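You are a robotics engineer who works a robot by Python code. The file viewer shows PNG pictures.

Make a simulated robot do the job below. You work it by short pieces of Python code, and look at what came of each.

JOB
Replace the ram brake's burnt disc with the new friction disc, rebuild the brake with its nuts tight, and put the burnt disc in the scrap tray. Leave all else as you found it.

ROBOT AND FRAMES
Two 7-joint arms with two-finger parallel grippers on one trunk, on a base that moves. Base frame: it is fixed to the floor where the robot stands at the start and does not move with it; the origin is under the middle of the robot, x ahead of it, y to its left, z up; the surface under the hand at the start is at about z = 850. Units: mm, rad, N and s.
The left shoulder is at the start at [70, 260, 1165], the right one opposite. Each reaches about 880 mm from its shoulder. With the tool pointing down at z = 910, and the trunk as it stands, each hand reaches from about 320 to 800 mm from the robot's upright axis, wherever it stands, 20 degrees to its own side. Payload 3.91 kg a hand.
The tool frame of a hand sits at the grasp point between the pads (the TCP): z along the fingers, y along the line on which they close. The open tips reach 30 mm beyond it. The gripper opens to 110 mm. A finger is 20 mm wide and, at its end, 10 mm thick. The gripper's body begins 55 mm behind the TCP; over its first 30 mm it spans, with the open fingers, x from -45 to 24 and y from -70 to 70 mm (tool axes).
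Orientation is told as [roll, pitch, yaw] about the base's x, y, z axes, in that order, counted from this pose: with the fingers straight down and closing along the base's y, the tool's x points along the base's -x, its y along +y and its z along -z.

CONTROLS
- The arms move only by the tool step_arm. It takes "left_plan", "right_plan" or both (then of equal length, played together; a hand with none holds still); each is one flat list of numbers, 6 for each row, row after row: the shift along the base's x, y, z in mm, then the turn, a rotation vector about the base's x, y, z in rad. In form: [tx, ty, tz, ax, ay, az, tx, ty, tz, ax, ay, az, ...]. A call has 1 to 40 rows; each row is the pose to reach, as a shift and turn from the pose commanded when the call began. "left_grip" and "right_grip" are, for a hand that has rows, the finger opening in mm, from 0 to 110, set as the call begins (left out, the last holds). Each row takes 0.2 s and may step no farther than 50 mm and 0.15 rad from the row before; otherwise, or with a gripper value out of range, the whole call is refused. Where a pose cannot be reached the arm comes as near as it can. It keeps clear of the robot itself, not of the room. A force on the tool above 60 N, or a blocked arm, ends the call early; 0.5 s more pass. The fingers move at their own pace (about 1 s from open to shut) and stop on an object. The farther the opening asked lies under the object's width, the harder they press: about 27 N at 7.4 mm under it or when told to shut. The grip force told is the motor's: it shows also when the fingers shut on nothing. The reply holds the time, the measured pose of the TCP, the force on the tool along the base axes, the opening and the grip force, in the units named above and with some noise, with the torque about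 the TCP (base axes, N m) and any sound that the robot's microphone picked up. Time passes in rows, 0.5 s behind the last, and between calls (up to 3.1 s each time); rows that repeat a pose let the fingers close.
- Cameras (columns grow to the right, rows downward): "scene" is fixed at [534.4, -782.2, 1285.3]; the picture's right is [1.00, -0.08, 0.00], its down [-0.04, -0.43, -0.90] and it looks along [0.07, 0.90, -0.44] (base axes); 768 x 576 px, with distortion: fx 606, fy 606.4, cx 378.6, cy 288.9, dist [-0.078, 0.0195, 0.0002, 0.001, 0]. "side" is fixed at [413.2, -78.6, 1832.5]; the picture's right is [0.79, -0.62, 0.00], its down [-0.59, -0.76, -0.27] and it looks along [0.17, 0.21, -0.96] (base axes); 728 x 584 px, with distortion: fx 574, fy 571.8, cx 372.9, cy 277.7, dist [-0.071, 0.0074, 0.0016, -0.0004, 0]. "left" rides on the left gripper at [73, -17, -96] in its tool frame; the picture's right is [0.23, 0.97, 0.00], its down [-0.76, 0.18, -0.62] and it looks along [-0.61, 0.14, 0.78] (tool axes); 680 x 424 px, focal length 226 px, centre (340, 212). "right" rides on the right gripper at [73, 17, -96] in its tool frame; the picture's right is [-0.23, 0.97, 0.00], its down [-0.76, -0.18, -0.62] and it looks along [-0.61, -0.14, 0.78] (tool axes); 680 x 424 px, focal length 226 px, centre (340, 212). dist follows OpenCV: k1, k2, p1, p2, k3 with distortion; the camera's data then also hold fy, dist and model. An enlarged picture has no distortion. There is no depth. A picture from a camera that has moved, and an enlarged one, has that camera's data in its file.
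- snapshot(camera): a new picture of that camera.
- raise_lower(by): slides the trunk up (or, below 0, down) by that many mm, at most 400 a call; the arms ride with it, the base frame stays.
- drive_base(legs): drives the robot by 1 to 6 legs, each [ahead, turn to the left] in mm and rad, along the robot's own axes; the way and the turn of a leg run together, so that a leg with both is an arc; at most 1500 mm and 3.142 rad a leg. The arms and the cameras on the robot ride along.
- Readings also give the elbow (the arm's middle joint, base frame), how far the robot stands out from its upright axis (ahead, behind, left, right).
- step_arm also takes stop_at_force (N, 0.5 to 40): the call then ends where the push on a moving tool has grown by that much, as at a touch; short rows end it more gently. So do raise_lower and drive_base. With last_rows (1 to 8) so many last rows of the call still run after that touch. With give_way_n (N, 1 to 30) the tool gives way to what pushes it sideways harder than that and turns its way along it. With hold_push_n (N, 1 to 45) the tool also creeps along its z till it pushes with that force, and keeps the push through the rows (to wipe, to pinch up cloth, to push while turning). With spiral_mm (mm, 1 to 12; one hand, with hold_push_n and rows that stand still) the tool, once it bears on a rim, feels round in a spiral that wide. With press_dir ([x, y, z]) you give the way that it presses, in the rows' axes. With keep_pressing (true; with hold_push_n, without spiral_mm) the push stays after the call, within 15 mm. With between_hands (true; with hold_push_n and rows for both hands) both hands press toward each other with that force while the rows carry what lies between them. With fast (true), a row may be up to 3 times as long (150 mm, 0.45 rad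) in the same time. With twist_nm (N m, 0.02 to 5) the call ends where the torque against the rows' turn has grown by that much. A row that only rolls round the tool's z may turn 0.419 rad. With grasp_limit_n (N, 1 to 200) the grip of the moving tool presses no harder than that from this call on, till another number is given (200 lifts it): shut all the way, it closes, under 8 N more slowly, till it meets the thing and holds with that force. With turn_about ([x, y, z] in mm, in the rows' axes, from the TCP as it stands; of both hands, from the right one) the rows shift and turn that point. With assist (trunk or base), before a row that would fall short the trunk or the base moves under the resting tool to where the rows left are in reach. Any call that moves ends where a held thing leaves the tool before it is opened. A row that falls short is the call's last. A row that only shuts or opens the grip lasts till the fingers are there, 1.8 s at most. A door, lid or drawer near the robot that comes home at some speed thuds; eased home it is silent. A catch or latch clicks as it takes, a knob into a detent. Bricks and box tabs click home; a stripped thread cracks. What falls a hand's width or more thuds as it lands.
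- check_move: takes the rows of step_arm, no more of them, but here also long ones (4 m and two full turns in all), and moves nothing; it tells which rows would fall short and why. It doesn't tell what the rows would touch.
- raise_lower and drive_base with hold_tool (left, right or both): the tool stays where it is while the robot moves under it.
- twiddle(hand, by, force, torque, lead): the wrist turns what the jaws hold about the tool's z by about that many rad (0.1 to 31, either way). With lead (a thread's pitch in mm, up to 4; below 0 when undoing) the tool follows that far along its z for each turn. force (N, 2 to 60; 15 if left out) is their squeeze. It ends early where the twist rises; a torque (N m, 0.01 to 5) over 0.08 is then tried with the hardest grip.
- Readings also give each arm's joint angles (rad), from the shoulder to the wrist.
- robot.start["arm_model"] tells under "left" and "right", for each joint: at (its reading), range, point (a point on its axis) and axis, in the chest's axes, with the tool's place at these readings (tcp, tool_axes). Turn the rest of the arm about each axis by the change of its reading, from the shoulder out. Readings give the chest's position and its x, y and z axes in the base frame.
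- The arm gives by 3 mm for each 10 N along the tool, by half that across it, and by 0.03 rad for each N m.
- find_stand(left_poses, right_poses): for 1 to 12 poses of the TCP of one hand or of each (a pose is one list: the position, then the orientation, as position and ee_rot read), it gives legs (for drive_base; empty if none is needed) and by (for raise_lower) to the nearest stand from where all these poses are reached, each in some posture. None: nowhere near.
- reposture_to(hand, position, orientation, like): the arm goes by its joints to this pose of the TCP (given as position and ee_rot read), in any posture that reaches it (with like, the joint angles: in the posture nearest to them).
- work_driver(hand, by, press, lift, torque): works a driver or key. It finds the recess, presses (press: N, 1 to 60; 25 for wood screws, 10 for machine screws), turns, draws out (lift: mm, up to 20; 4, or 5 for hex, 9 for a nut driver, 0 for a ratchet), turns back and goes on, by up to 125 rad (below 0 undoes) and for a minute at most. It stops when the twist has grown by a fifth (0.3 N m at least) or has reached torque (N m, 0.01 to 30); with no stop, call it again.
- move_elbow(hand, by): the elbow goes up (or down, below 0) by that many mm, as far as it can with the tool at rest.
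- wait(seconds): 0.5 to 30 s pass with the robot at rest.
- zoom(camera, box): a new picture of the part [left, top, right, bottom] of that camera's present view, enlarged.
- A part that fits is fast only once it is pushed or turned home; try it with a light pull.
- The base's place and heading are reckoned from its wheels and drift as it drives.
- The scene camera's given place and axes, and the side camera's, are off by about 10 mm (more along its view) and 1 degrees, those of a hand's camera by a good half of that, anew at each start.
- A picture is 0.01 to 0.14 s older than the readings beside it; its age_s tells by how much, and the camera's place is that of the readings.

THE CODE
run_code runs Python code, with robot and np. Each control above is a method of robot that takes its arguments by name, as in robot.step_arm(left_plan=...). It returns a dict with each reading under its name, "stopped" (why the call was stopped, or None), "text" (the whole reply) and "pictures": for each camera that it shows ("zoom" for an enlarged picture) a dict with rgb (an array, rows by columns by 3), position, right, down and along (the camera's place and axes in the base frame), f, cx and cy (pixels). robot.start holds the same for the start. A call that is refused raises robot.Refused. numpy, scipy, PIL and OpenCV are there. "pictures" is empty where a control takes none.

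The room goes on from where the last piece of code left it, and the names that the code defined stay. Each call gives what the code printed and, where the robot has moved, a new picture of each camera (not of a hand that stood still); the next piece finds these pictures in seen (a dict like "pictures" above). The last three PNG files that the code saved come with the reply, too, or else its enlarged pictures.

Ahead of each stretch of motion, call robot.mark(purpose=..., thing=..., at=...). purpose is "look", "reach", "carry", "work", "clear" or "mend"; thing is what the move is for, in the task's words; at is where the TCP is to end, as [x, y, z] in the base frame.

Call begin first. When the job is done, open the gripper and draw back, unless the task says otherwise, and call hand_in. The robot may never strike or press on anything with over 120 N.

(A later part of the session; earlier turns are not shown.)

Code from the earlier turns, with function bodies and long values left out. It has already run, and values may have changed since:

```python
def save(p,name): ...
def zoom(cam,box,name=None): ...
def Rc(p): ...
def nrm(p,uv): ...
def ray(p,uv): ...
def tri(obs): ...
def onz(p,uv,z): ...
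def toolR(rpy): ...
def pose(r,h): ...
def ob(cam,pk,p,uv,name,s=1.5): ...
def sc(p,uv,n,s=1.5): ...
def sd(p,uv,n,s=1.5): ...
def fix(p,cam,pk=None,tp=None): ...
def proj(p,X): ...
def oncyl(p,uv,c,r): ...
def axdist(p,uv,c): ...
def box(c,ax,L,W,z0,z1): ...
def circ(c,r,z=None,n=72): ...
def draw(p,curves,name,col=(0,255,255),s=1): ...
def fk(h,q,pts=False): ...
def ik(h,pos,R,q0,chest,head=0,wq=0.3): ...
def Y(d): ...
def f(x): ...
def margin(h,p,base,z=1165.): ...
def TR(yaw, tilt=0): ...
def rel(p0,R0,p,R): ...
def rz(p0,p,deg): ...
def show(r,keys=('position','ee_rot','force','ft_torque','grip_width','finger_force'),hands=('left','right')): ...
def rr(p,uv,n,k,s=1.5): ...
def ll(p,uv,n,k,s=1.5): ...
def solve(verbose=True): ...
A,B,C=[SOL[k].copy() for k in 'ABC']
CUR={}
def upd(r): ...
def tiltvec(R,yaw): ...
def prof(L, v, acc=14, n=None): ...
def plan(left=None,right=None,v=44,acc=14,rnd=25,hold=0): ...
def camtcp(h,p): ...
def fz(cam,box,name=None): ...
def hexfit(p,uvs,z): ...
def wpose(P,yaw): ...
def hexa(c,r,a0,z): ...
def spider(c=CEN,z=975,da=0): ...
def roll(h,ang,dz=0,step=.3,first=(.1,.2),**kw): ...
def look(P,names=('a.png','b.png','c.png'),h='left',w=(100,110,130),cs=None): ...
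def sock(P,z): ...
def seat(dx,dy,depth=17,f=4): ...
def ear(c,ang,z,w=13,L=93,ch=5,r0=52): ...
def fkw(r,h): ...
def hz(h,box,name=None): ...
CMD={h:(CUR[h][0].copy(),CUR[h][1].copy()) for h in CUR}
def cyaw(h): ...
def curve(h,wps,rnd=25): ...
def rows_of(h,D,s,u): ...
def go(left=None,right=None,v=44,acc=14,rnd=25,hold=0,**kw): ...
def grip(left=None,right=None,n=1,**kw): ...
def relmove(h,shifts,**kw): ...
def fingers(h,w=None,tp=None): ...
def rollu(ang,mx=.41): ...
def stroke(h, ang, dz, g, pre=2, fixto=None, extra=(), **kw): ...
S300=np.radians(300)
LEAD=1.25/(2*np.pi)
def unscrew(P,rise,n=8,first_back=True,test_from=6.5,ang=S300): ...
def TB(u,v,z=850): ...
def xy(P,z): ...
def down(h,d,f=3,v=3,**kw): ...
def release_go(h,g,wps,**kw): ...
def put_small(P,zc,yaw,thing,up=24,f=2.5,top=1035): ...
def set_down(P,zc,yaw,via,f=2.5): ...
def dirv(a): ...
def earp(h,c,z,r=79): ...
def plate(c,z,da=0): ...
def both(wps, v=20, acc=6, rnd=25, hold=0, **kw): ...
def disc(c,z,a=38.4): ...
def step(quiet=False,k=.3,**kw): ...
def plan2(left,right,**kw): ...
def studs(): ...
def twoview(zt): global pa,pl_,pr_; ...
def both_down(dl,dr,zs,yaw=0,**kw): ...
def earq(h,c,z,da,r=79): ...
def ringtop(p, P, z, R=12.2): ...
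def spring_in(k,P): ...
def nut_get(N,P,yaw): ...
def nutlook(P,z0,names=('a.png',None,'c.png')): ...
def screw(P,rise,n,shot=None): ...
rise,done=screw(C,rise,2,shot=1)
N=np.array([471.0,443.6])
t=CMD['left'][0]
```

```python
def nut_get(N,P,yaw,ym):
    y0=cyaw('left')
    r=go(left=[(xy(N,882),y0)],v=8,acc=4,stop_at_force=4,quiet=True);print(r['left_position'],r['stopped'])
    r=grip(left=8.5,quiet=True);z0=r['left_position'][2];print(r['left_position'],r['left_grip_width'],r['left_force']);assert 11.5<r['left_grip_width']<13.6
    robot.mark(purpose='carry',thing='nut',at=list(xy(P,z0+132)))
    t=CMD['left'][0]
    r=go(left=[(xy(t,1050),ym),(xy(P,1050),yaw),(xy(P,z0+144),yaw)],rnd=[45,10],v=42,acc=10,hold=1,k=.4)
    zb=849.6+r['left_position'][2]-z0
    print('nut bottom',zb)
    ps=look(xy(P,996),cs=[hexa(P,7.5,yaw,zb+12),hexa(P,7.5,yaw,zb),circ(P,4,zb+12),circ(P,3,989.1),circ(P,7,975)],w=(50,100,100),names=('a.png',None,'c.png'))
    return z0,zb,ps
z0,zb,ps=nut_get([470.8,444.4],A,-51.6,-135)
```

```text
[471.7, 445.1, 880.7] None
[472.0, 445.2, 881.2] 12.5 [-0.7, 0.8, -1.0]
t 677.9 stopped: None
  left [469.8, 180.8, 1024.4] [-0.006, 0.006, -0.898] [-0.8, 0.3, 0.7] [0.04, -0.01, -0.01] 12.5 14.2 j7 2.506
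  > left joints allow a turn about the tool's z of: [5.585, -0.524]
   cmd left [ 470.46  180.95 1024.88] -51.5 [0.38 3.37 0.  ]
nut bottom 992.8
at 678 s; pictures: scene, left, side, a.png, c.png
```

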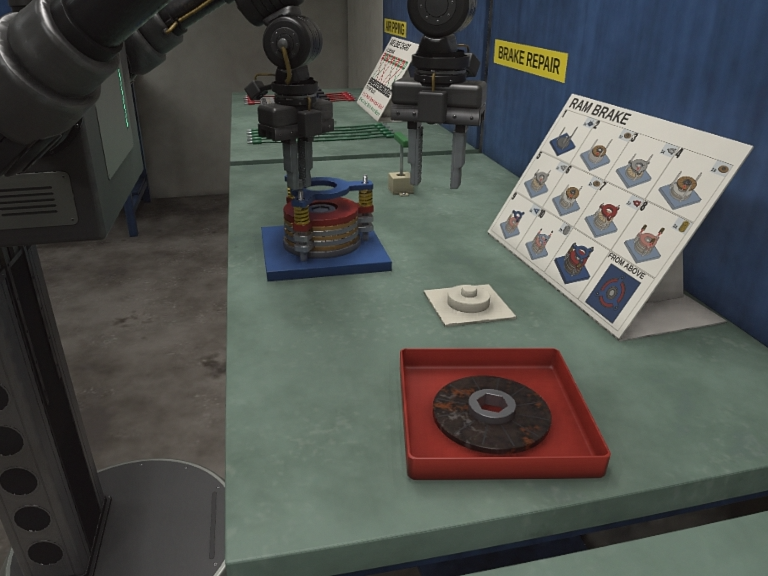

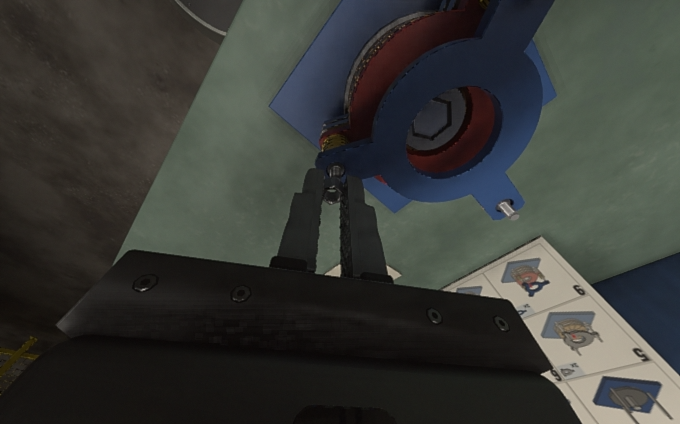

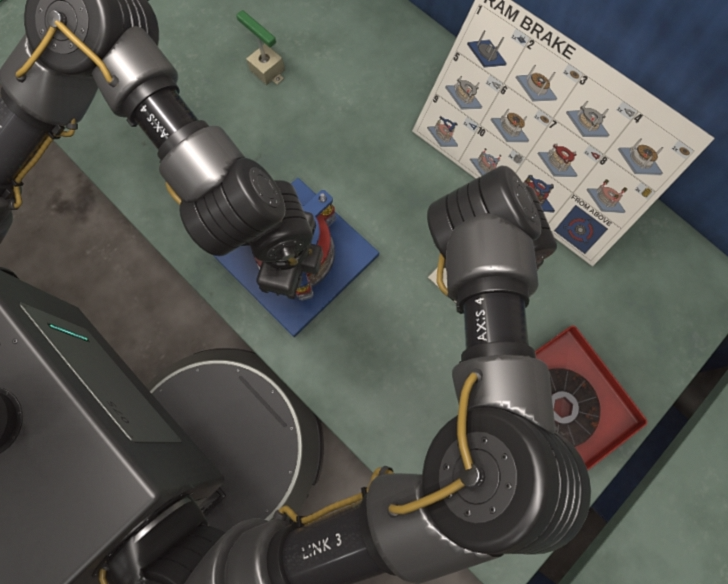

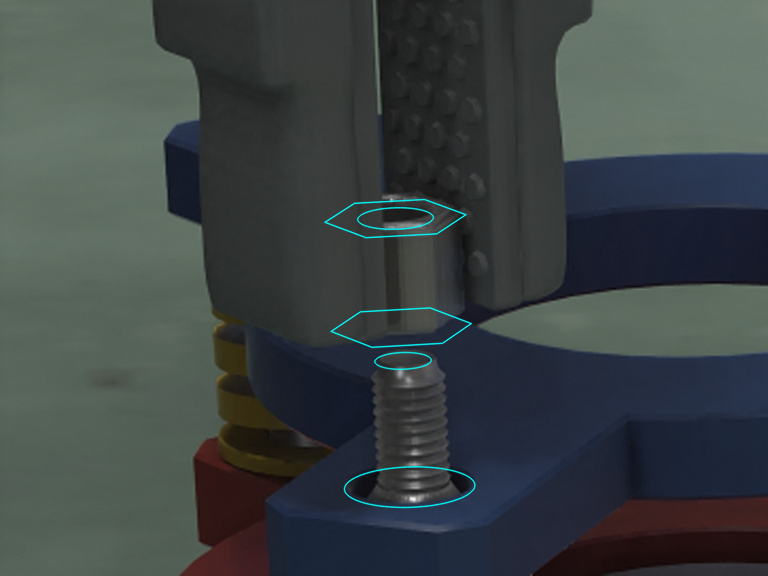

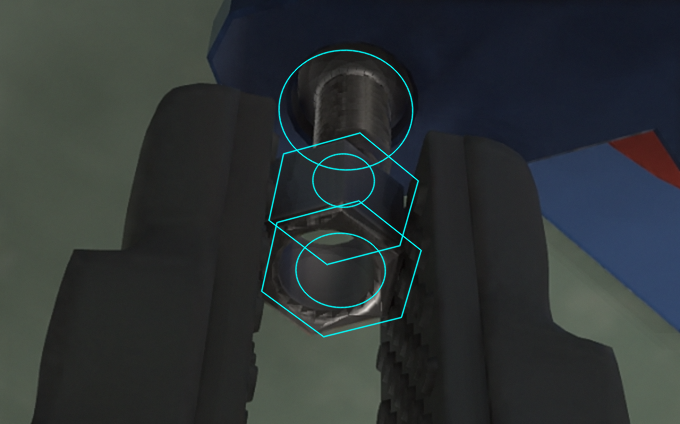

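```python
dx,dy=1.05,.95
rows=[(dx,dy,-1),(dx,dy,-2.5)]+[(dx,dy,-z) for z in (4,6,8,10,12,13.5,15)]
r=relmove('left',rows,stop_at_force=3)
ps=nutlook(A,z0)
```

```text
t 679.4 stopped: stopped in row 5 (left hand): the force on the tool changed by as much as was asked; the commanded pose now lies on the row's line, as far along as the tool got
  left [471.5, 180.9, 1021.4] [-0.004, 0.006, -0.898] [-0.5, 0.4, -0.4] [0.02, 0.03, 0.0] 12.5 13.9 j7 2.496
  > left joints allow a turn about the tool's z of: [5.585, -0.524]
  > stopped in row 5 (left hand): the force on the tool changed by as much as was asked; the commanded pose now lies on the row's line, as far along as the tool got
   cmd left [ 471.51  181.6  1021.42] -51.5 [0.93 4.42 0.01]
nut bottom 989.8
at 679 s; pictures: scene, left, side, a.png, c.png
```

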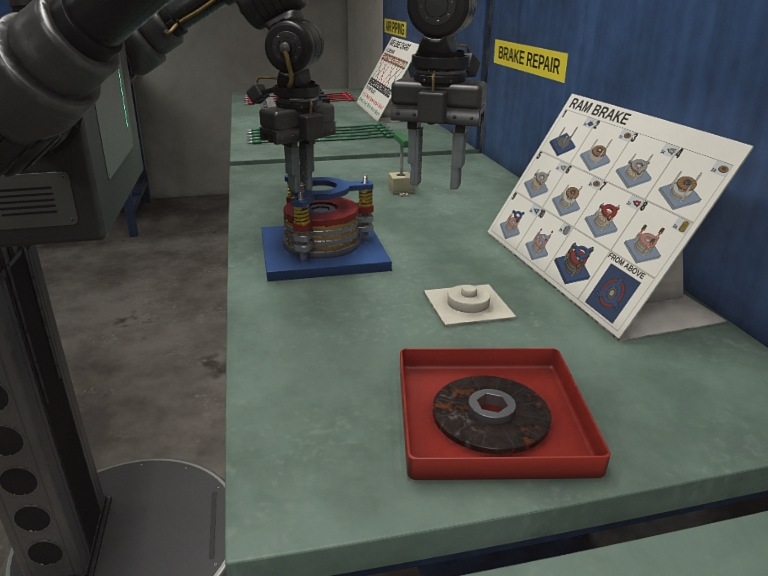

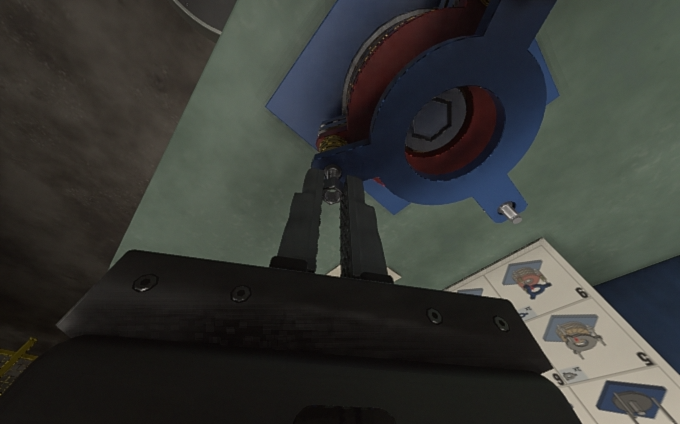

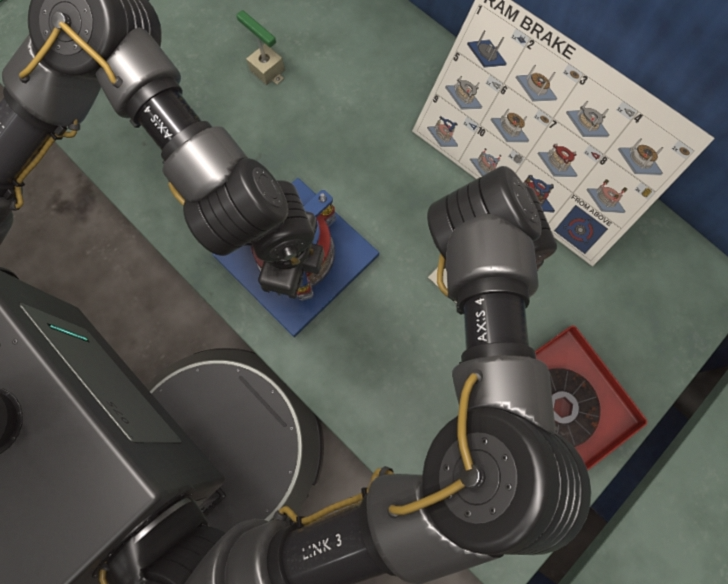

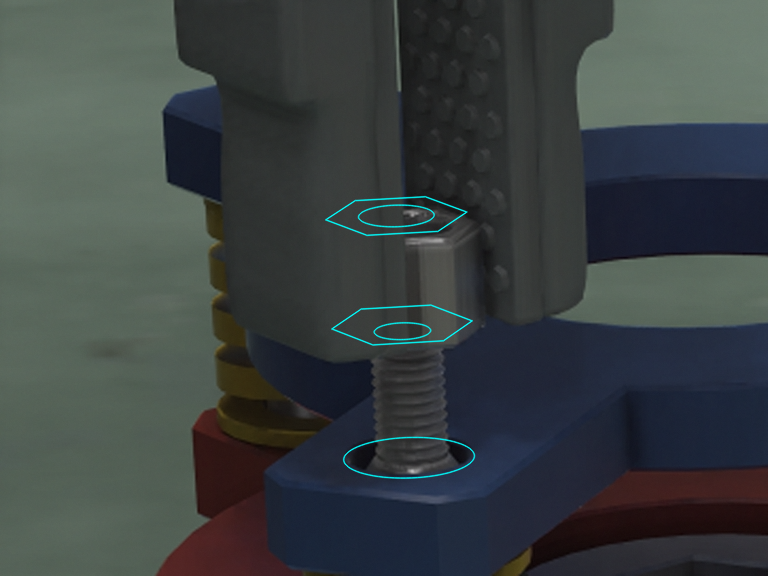

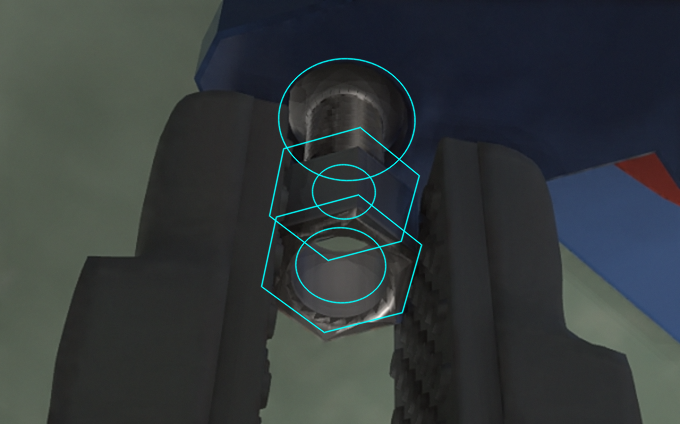

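```python
dx,dy=-.8,.6
rows=[(dx,dy,0,-.001,-.004,0)]+[(dx,dy,-z,-.001,-.004,0) for z in (1,2.5,4,6,8,9.5,11)]
r=relmove('left',rows,stop_at_force=4)
ps=nutlook(A,z0)
```

```text
t 681.4 stopped: stopped in row 7 (left hand): the force on the tool changed by as much as was asked; the commanded pose now lies on the row's line, as far along as the tool got
  left [470.7, 183.6, 1014.6] [0.002, 0.002, -0.9] [-2.6, 0.6, -0.7] [0.04, 0.12, 0.0] 12.5 13.9 j7 2.505
  > left joints allow a turn about the tool's z of: [5.585, -0.524]
  > stopped in row 7 (left hand): the force on the tool changed by as much as was asked; the commanded pose now lies on the row's line, as far along as the tool got
   cmd left [ 470.71  182.2  1014.58] -51.5 [-0.07  0.42  0.  ]
nut bottom 983.0
at 681 s; pictures: scene, left, side, a.png, c.png
```

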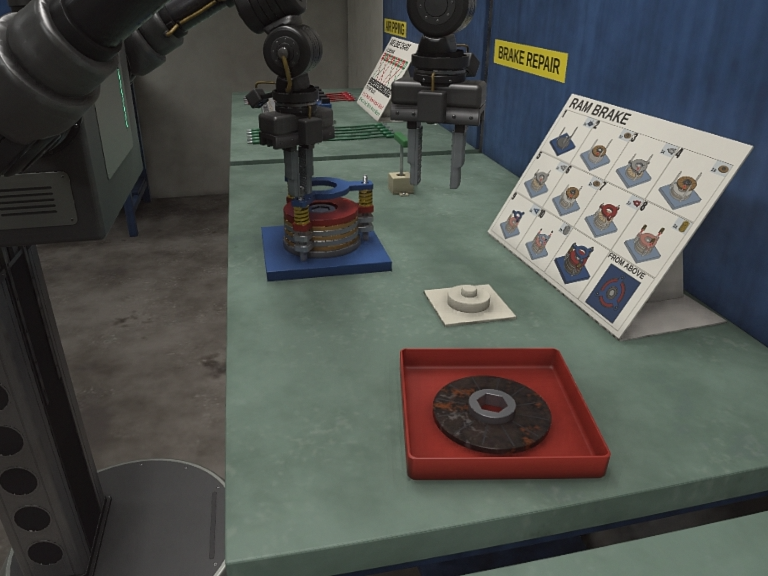

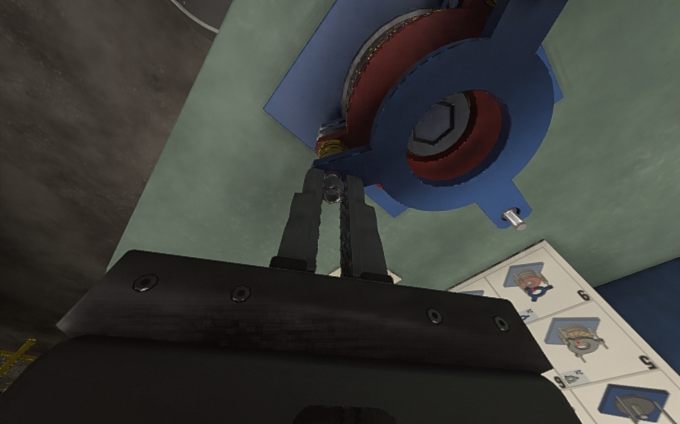

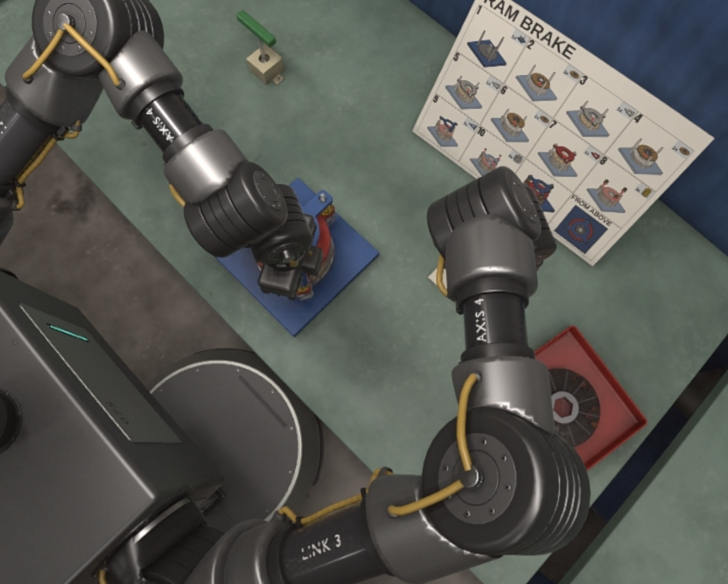

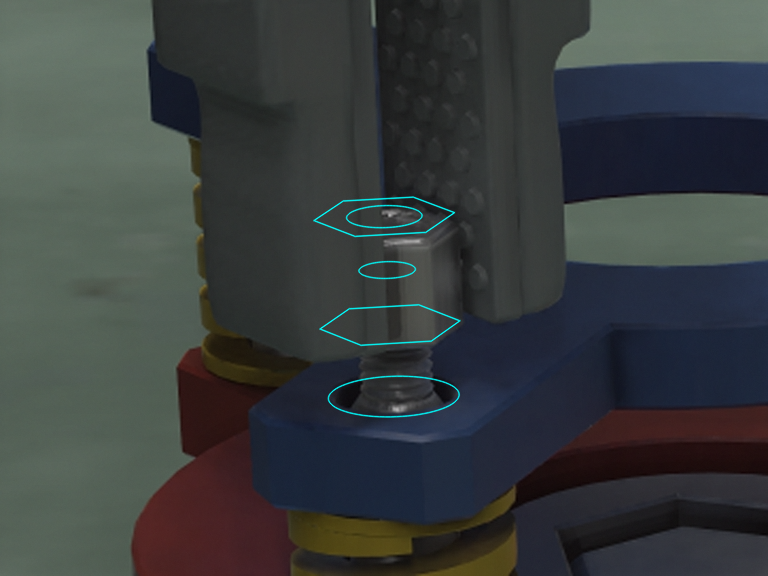

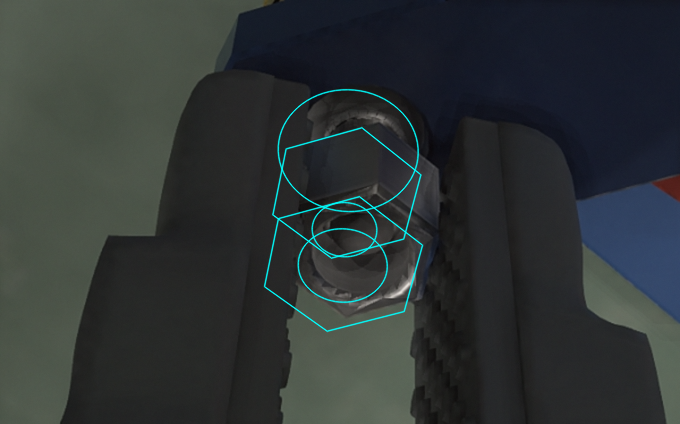

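```python
robot.mark(purpose='work',thing='nut',at=list(xy(A,1007.5)))
r=stroke('left',-S300,-S300*LEAD-.2,None,pre=1,fixto=[470.8,181.3,1013.6],twist_nm=.3)
def screw(P,rise,n,shot=None,tw=.25,press=0):
    for i in range(n):
        r=stroke('left',S300,0,22,fixto=[P[0],P[1],1007.5+max(rise,1)])
        if shot is not None and i==shot:
            y=cyaw('left');print('expect bottom',975+rise)
            look(xy(P,984),cs=[hexa(P,7.5,y,987+rise),hexa(P,7.5,y,975+rise),circ(P,3,989.1),circ(P,7,975)],w=(40,100,80),names=('b.png',None,None))
        r=stroke('left',-S300,-S300*LEAD-press,8.5,twist_nm=tw)
        rise-=S300*LEAD
        if r['stopped']: return rise,True
    return rise,False
rise,done=screw(A,6.0,2,shot=1,press=.6)
print(rise,done)
```

```text
turn t=685 [470.6, 180.8, 1013.1] -351.7 F [-4.7, -0.4, 2.9] T [-0.03, 0.09, 0.03] w 12.5 14.6 
back t=690 [472.4, 180.7, 1012.2] -51.5 F [0.3, -0.3, 0.0] T [-0.01, 0.01, -0.02] w 21.5 0.1 
turn t=694 [471.3, 180.8, 1012.4] -351.9 F [-3.4, -0.7, 0.3] T [-0.02, 0.02, 0.0] w 12.3 13.7 
back t=698 [473.1, 180.6, 1013.7] -51.2 F [-1.3, -0.2, -0.1] T [0.02, -0.01, 0.01] w 21.3 0.1 
expect bottom 979.9583333333334
turn t=702 [470.7, 180.3, 1012.6] -351.6 F [-0.2, 0.9, 5.3] T [0.02, 0.03, 0.01] w 12.7 13.4 
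3.916666666666666 False
at 703 s; pictures: scene, left, side, b.png
```

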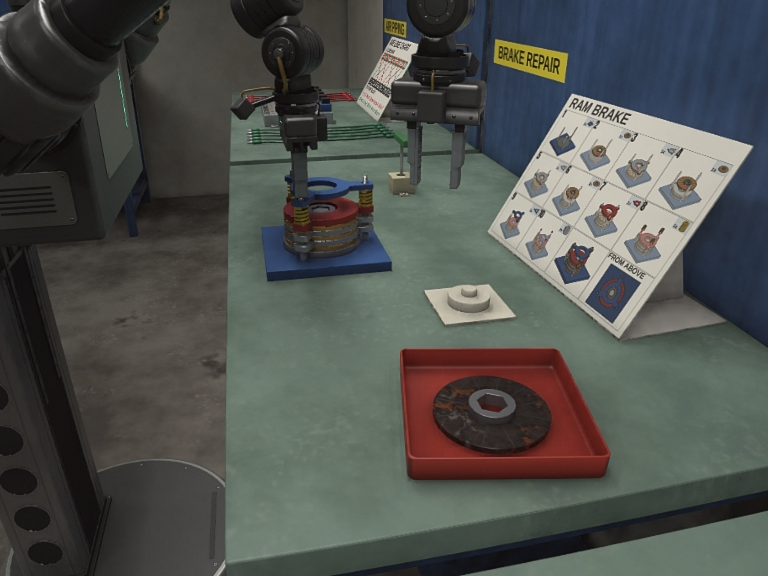

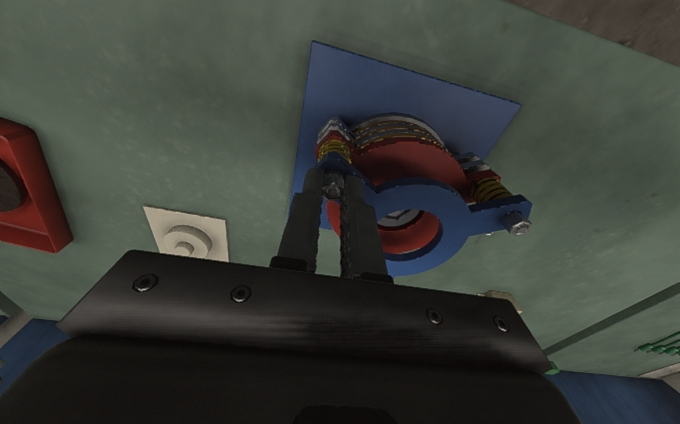

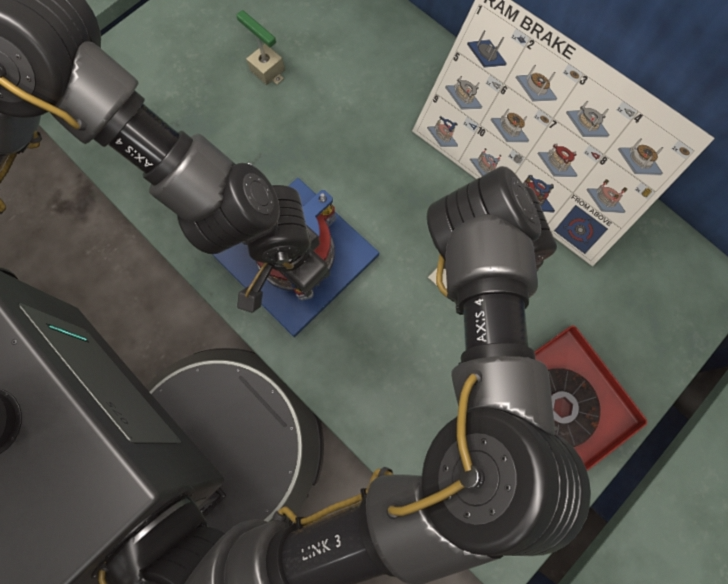

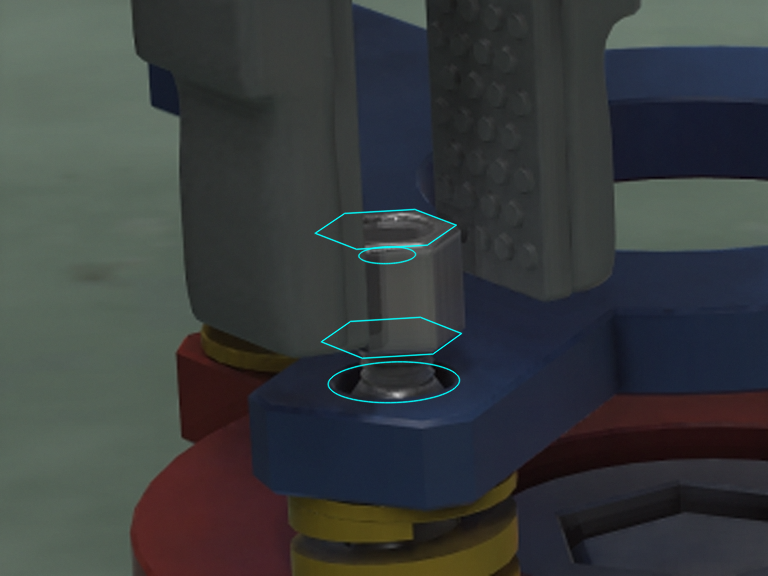

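```python
rise,done=screw(A+[.3,0,0],rise,2)
print(rise,done)
rise,done=screw(A+[.3,0,0],rise,1,shot=0,tw=.1)
print(rise,done)
ps=look(xy(A,984),cs=[hexa(A,7.5,cyaw('left'),987),hexa(A,7.5,cyaw('left'),975),circ(A,3,989.1)],w=(40,100,80),names=('a.png',None,'c.png'))
```

```text
back t=707 [472.0, 180.5, 1012.3] -51.5 F [-0.1, 0.4, -0.2] T [0.04, 0.02, -0.01] w 21.5 0.1 
turn t=711 [471.0, 181.4, 1011.2] -351.5 F [-0.6, -1.1, 0.6] T [0.0, 0.01, 0.0] w 12.6 13.9 
back t=716 [471.0, 181.4, 1011.3] -51.5 F [-0.8, 1.0, 0.2] T [-0.02, 0.0, -0.04] w 21.4 0.1 
turn t=720 [470.0, 181.8, 1008.3] -351.5 F [-1.7, 0.2, -0.3] T [-0.02, 0.03, 0.0] w 12.5 13.7 
1.8333333333333324 False
back t=725 [470.2, 180.8, 1009.8] -51.4 F [-0.3, -0.6, -0.2] T [-0.01, 0.0, -0.03] w 21.5 0.1 
expect bottom 976.8333333333334
turn t=729 [471.4, 181.3, 1009.2] -333.6 F [-1.9, -0.8, 0.2] T [0.01, 0.06, 0.12] w 13.0 15.2 stopped in row 17 (left hand): the torque grew by the amount asked; the commanded pose is now the measured one
0.7916666666666656 True
at 729 s; pictures: scene, left, side, b.png, a.png, c.png
```

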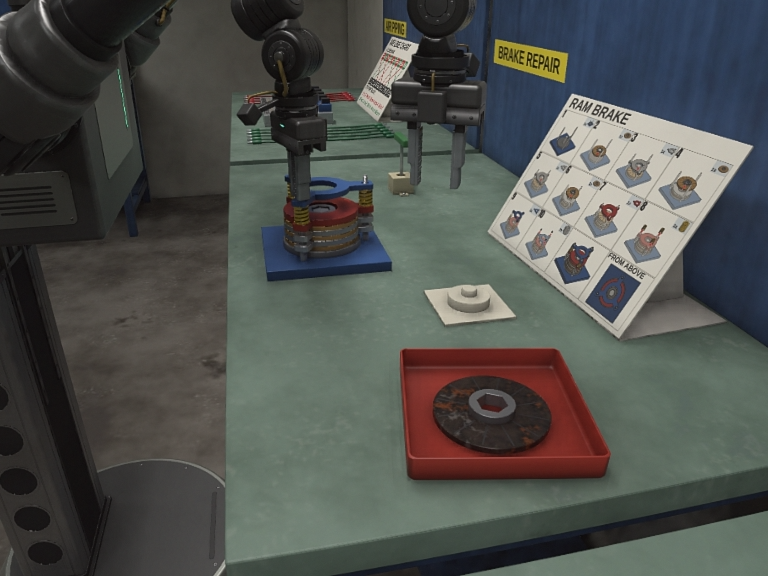

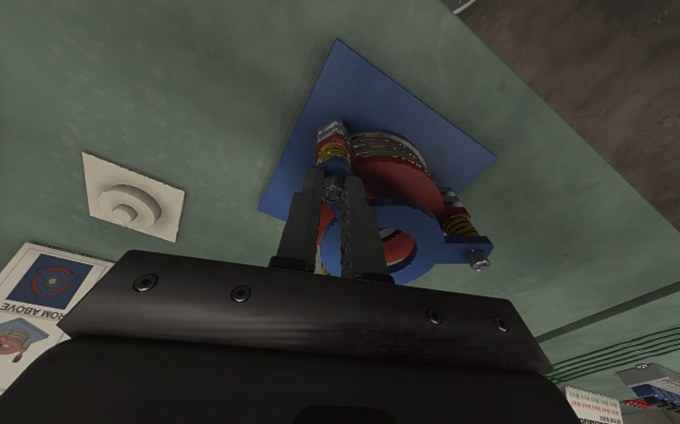

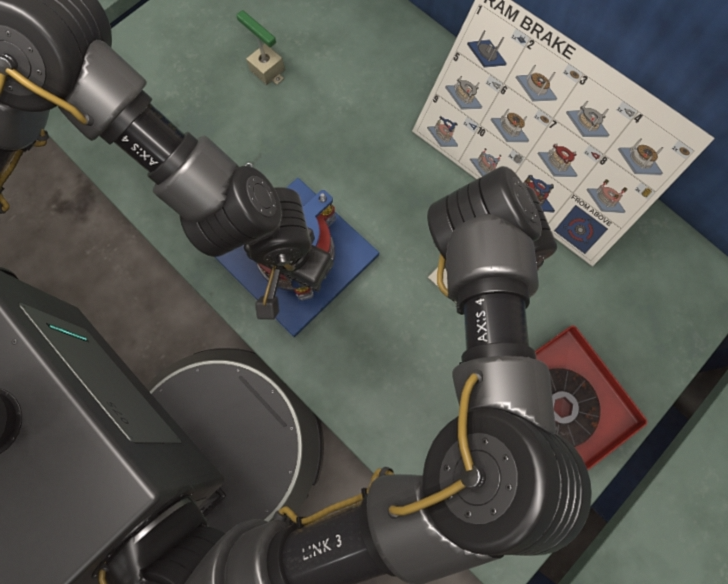

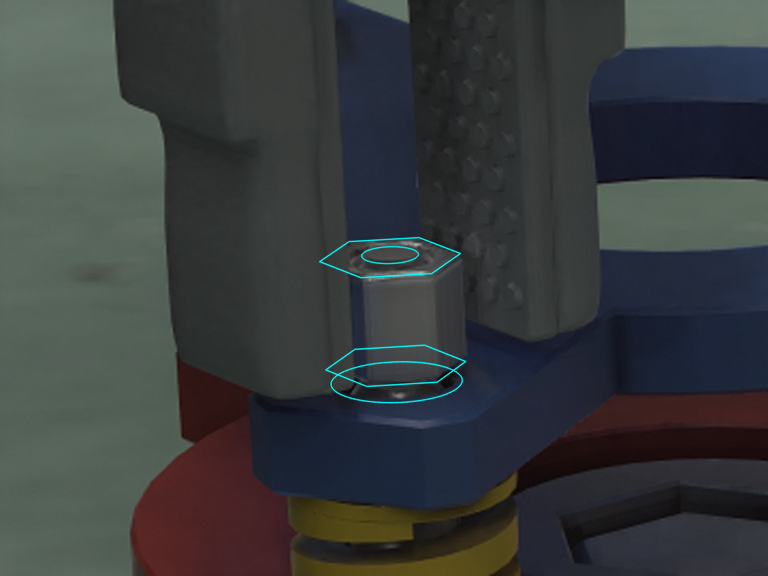

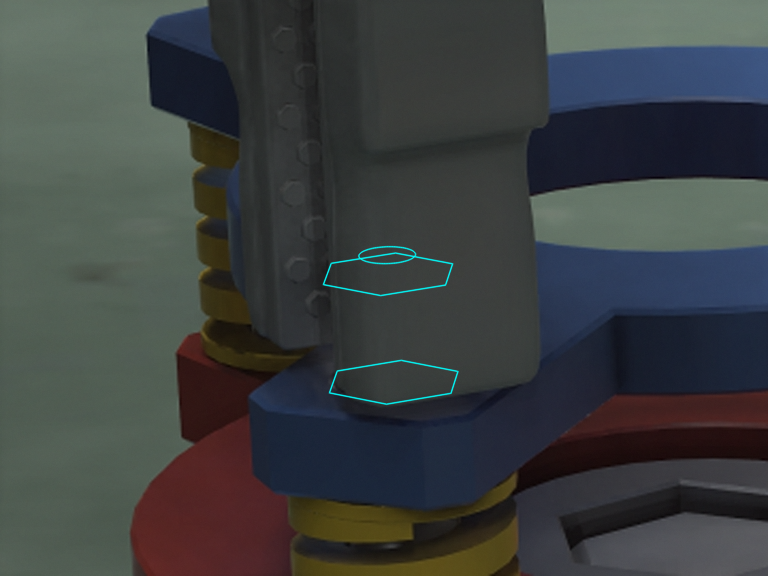

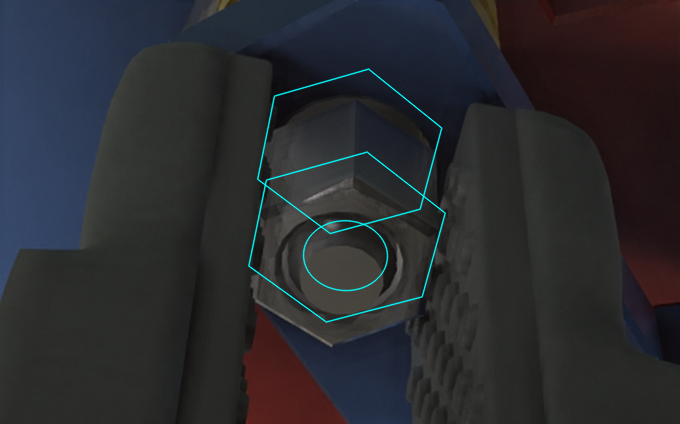

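```python
N=np.array([530.1,452.6])
robot.mark(purpose='reach',thing='nut',at=list(xy(N,882)))
CMD['left']=(CUR['left'][0].copy(),CUR['left'][1].copy())
t=CMD['left'][0]
r=release_go('left',26,[(xy(t,1050),-318),(xy(N,1050),-225),(xy(N,900),-171.6)],rnd=[20,60],hold=1,k=.4)
pa,pb,pc=look(xy(N,860),cs=[hexa(N,7.5,8.4,861.6),hexa(N,7.5,8.4,849.6)]+fingers('left'),w=(70,100,120),names=(None,None,'c.png'))
pa,pb,pc2=look(xy(A,984),cs=[hexa(A,7.5,32,987),hexa(A,7.5,32,975),circ(A,3,989.1)],w=(40,100,80),names=('a.png',None,None))
```

```text
t 734.8 stopped: None
  left [528.7, 453.3, 897.9] [0.0, -0.008, -2.997] [0.2, 0.6, -0.4] [-0.03, 0.06, 0.01] 25.5 0.0 j7 -0.199
  > left joints allow a turn about the tool's z of: [2.793, -3.142]
   cmd left [529.54 452.88 899.16] -171.6 [-0.46  3.17 -0.  ]
at 735 s; pictures: scene, left, side, c.png, a.png
```

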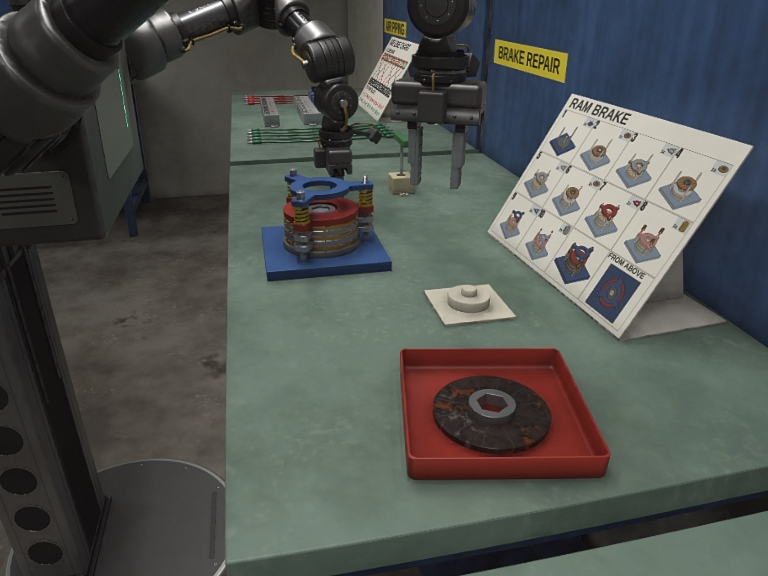

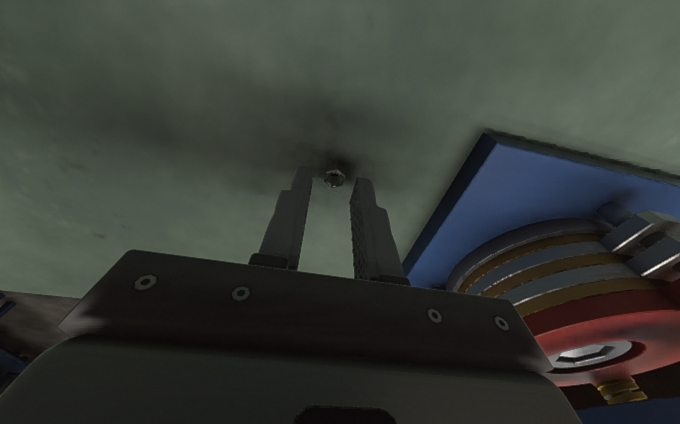

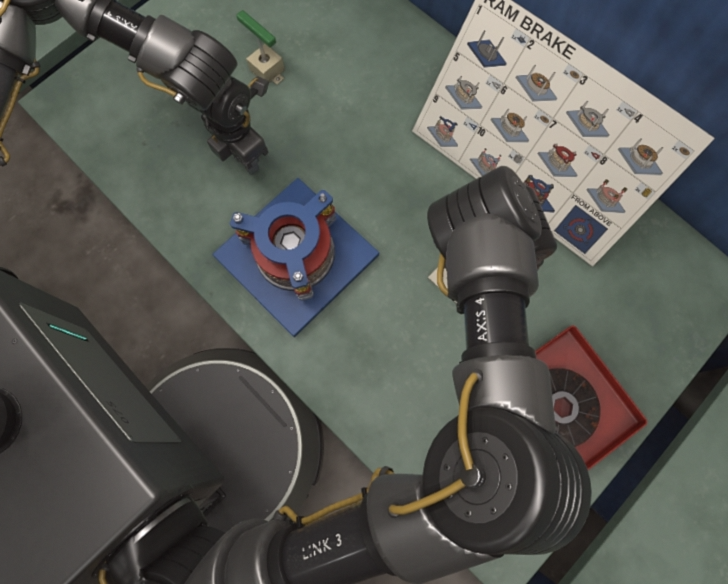

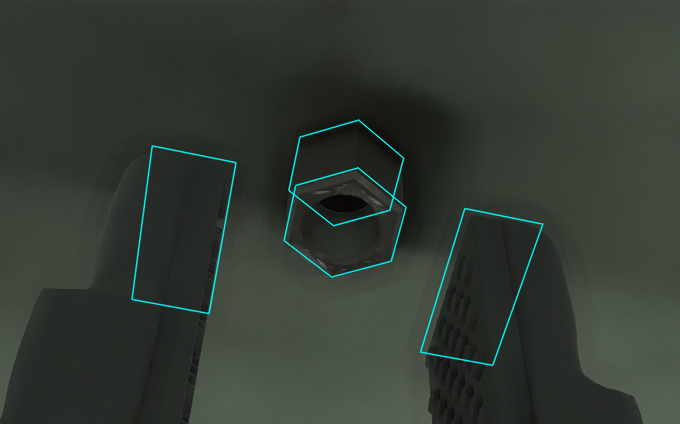

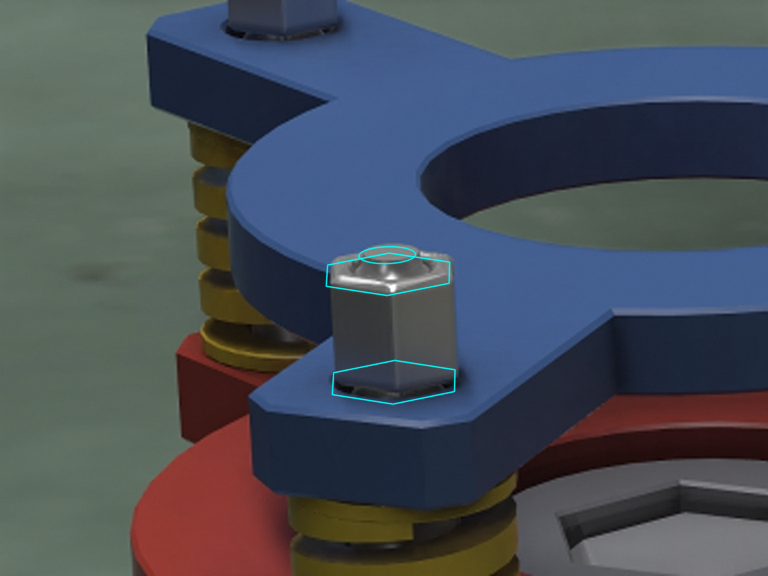

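```python
z0,zb,ps=nut_get([530.0,452.7],B,-21.6,-125)
```

```text
[530.3, 452.2, 881.8] None
[531.7, 452.2, 881.0] 12.4 [-0.2, 0.1, -0.3]
t 741.9 stopped: None
  left [578.2, 266.5, 1024.7] [-0.001, -0.005, -0.384] [-0.4, -0.1, 0.1] [-0.03, -0.03, -0.02] 12.4 13.3 j7 2.564
  > left joints allow a turn about the tool's z of: [5.76, -0.524]
   cmd left [ 579.07  266.77 1024.88] -21.8 [-1.12 -1.71 -0.  ]
nut bottom 993.3000000000002
at 742 s; pictures: scene, left, side, a.png, c.png
```

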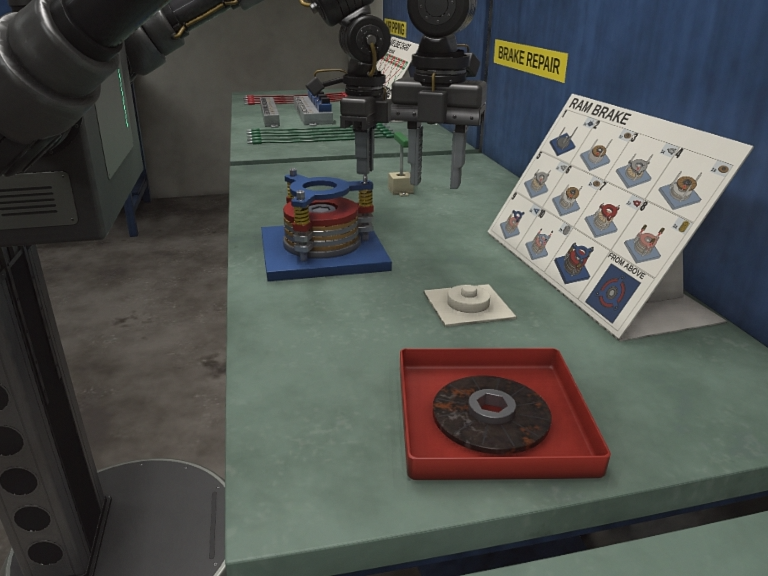

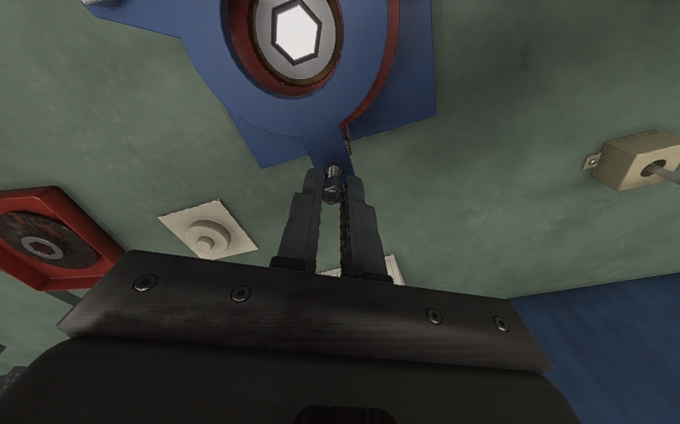

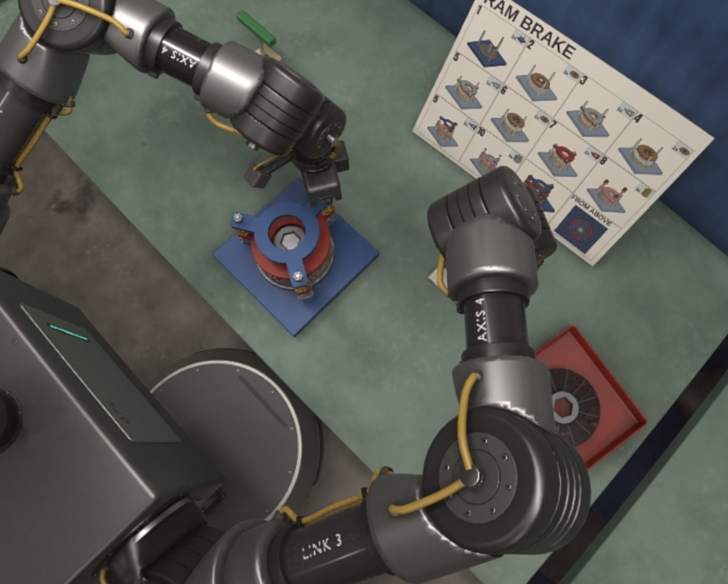

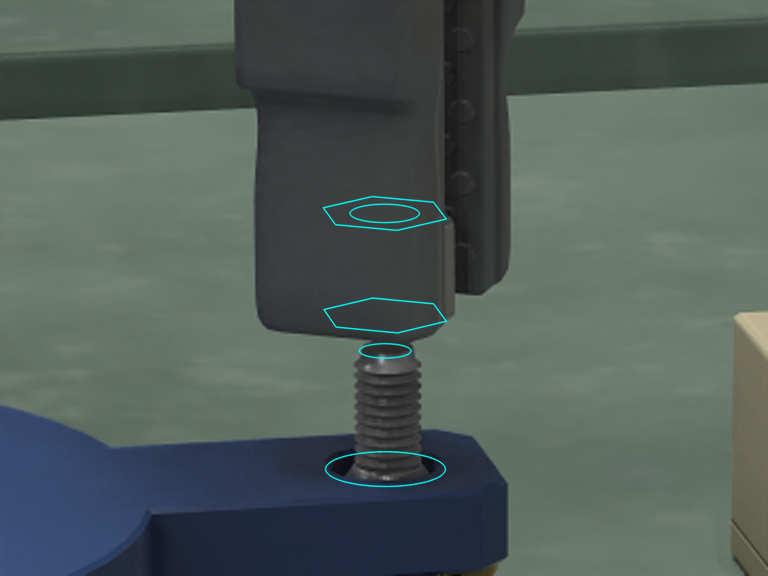

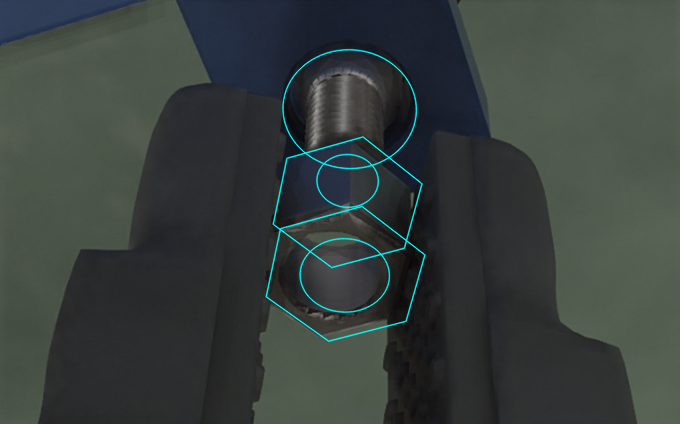

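```python
dx,dy=-.6,.65
rows=[(dx,dy,-1),(dx,dy,-2.5)]+[(dx,dy,-z) for z in (4,6,8,10,12,13.5,15)]
r=relmove('left',rows,stop_at_force=4)
ps=nutlook(B,z0)
```

```text
t 744.1 stopped: stopped in row 8 (left hand): the force on the tool changed by as much as was asked; the commanded pose now lies on the row's line, as far along as the tool got
  left [578.2, 267.2, 1013.9] [0.001, 0.003, -0.375] [0.0, 3.1, 1.0] [0.04, -0.04, -0.02] 12.4 13.0 j7 2.573
  > left joints allow a turn about the tool's z of: [5.934, -0.349]
  > stopped in row 8 (left hand): the force on the tool changed by as much as was asked; the commanded pose now lies on the row's line, as far along as the tool got
   cmd left [ 578.47  267.42 1013.93] -21.8 [-1.12 -1.71 -0.  ]
nut bottom 982.5
at 744 s; pictures: scene, left, side, a.png, c.png
```

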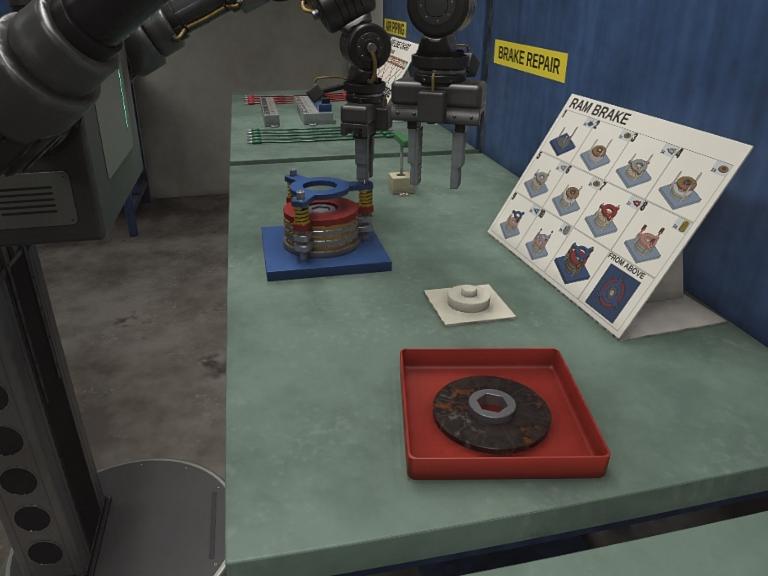

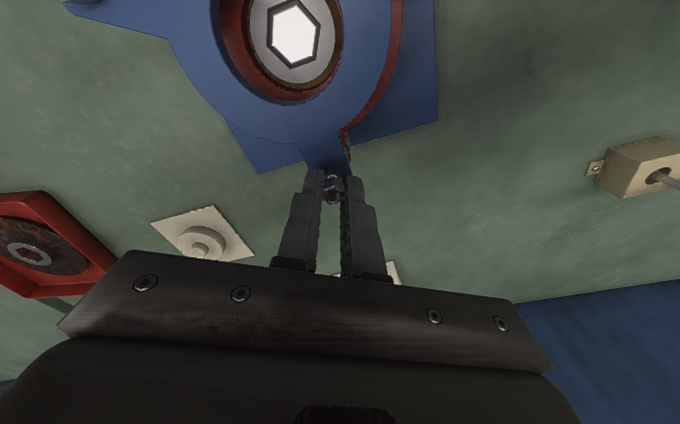

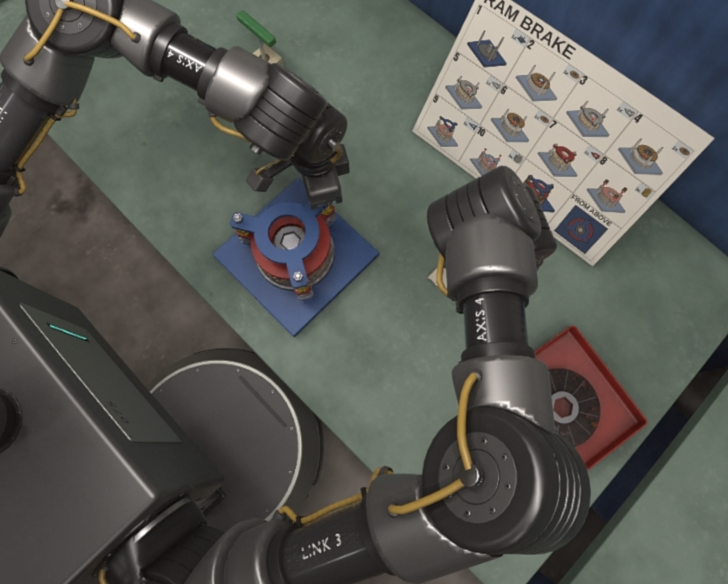

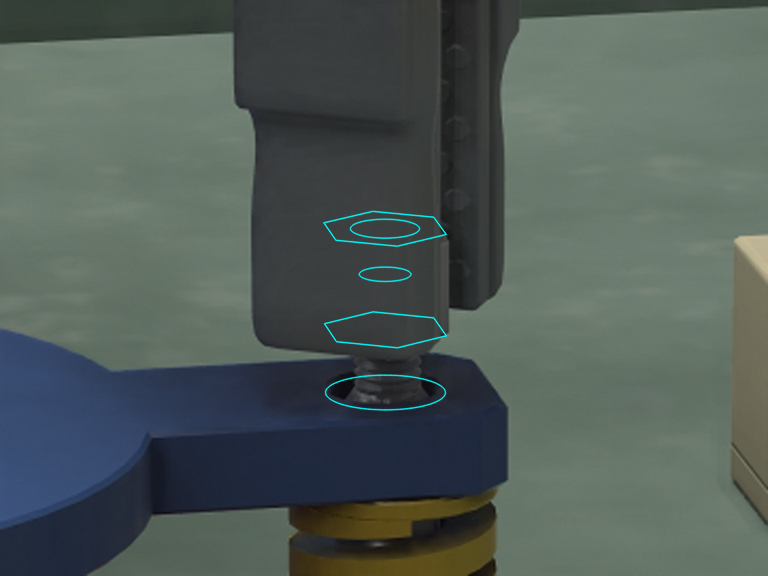

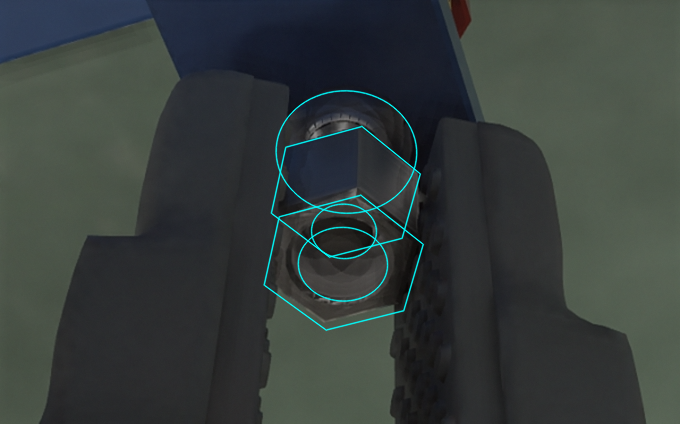

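```python
robot.mark(purpose='work',thing='nut',at=list(xy(B,1007.5)))
r=stroke('left',-S300,-S300*LEAD-.2,None,pre=1,fixto=[579.3,267.2,1013.0],twist_nm=.3)
rise,done=screw(B,6.0,2,shot=1,press=.5)
print(rise,done)
```

```text
turn t=748 [577.4, 265.6, 1012.1] -322.2 F [0.9, 0.7, 3.9] T [0.02, -0.07, 0.0] w 12.4 13.2 
back t=752 [579.3, 266.6, 1012.4] -21.6 F [-0.2, 0.3, -1.0] T [-0.04, 0.01, 0.0] w 21.7 0.0 
turn t=756 [580.0, 267.6, 1010.9] -321.9 F [3.4, 0.7, 1.0] T [0.02, -0.01, 0.03] w 12.5 14.0 
back t=760 [579.8, 267.4, 1011.1] -21.7 F [-0.3, 1.6, 0.9] T [0.02, -0.04, 0.02] w 21.7 0.0 
expect bottom 979.9583333333334
turn t=765 [580.7, 267.2, 1011.0] -321.8 F [-1.7, 0.2, 0.4] T [-0.04, 0.01, 0.04] w 12.9 14.0 
3.916666666666666 False
at 765 s; pictures: scene, left, side, b.png
```

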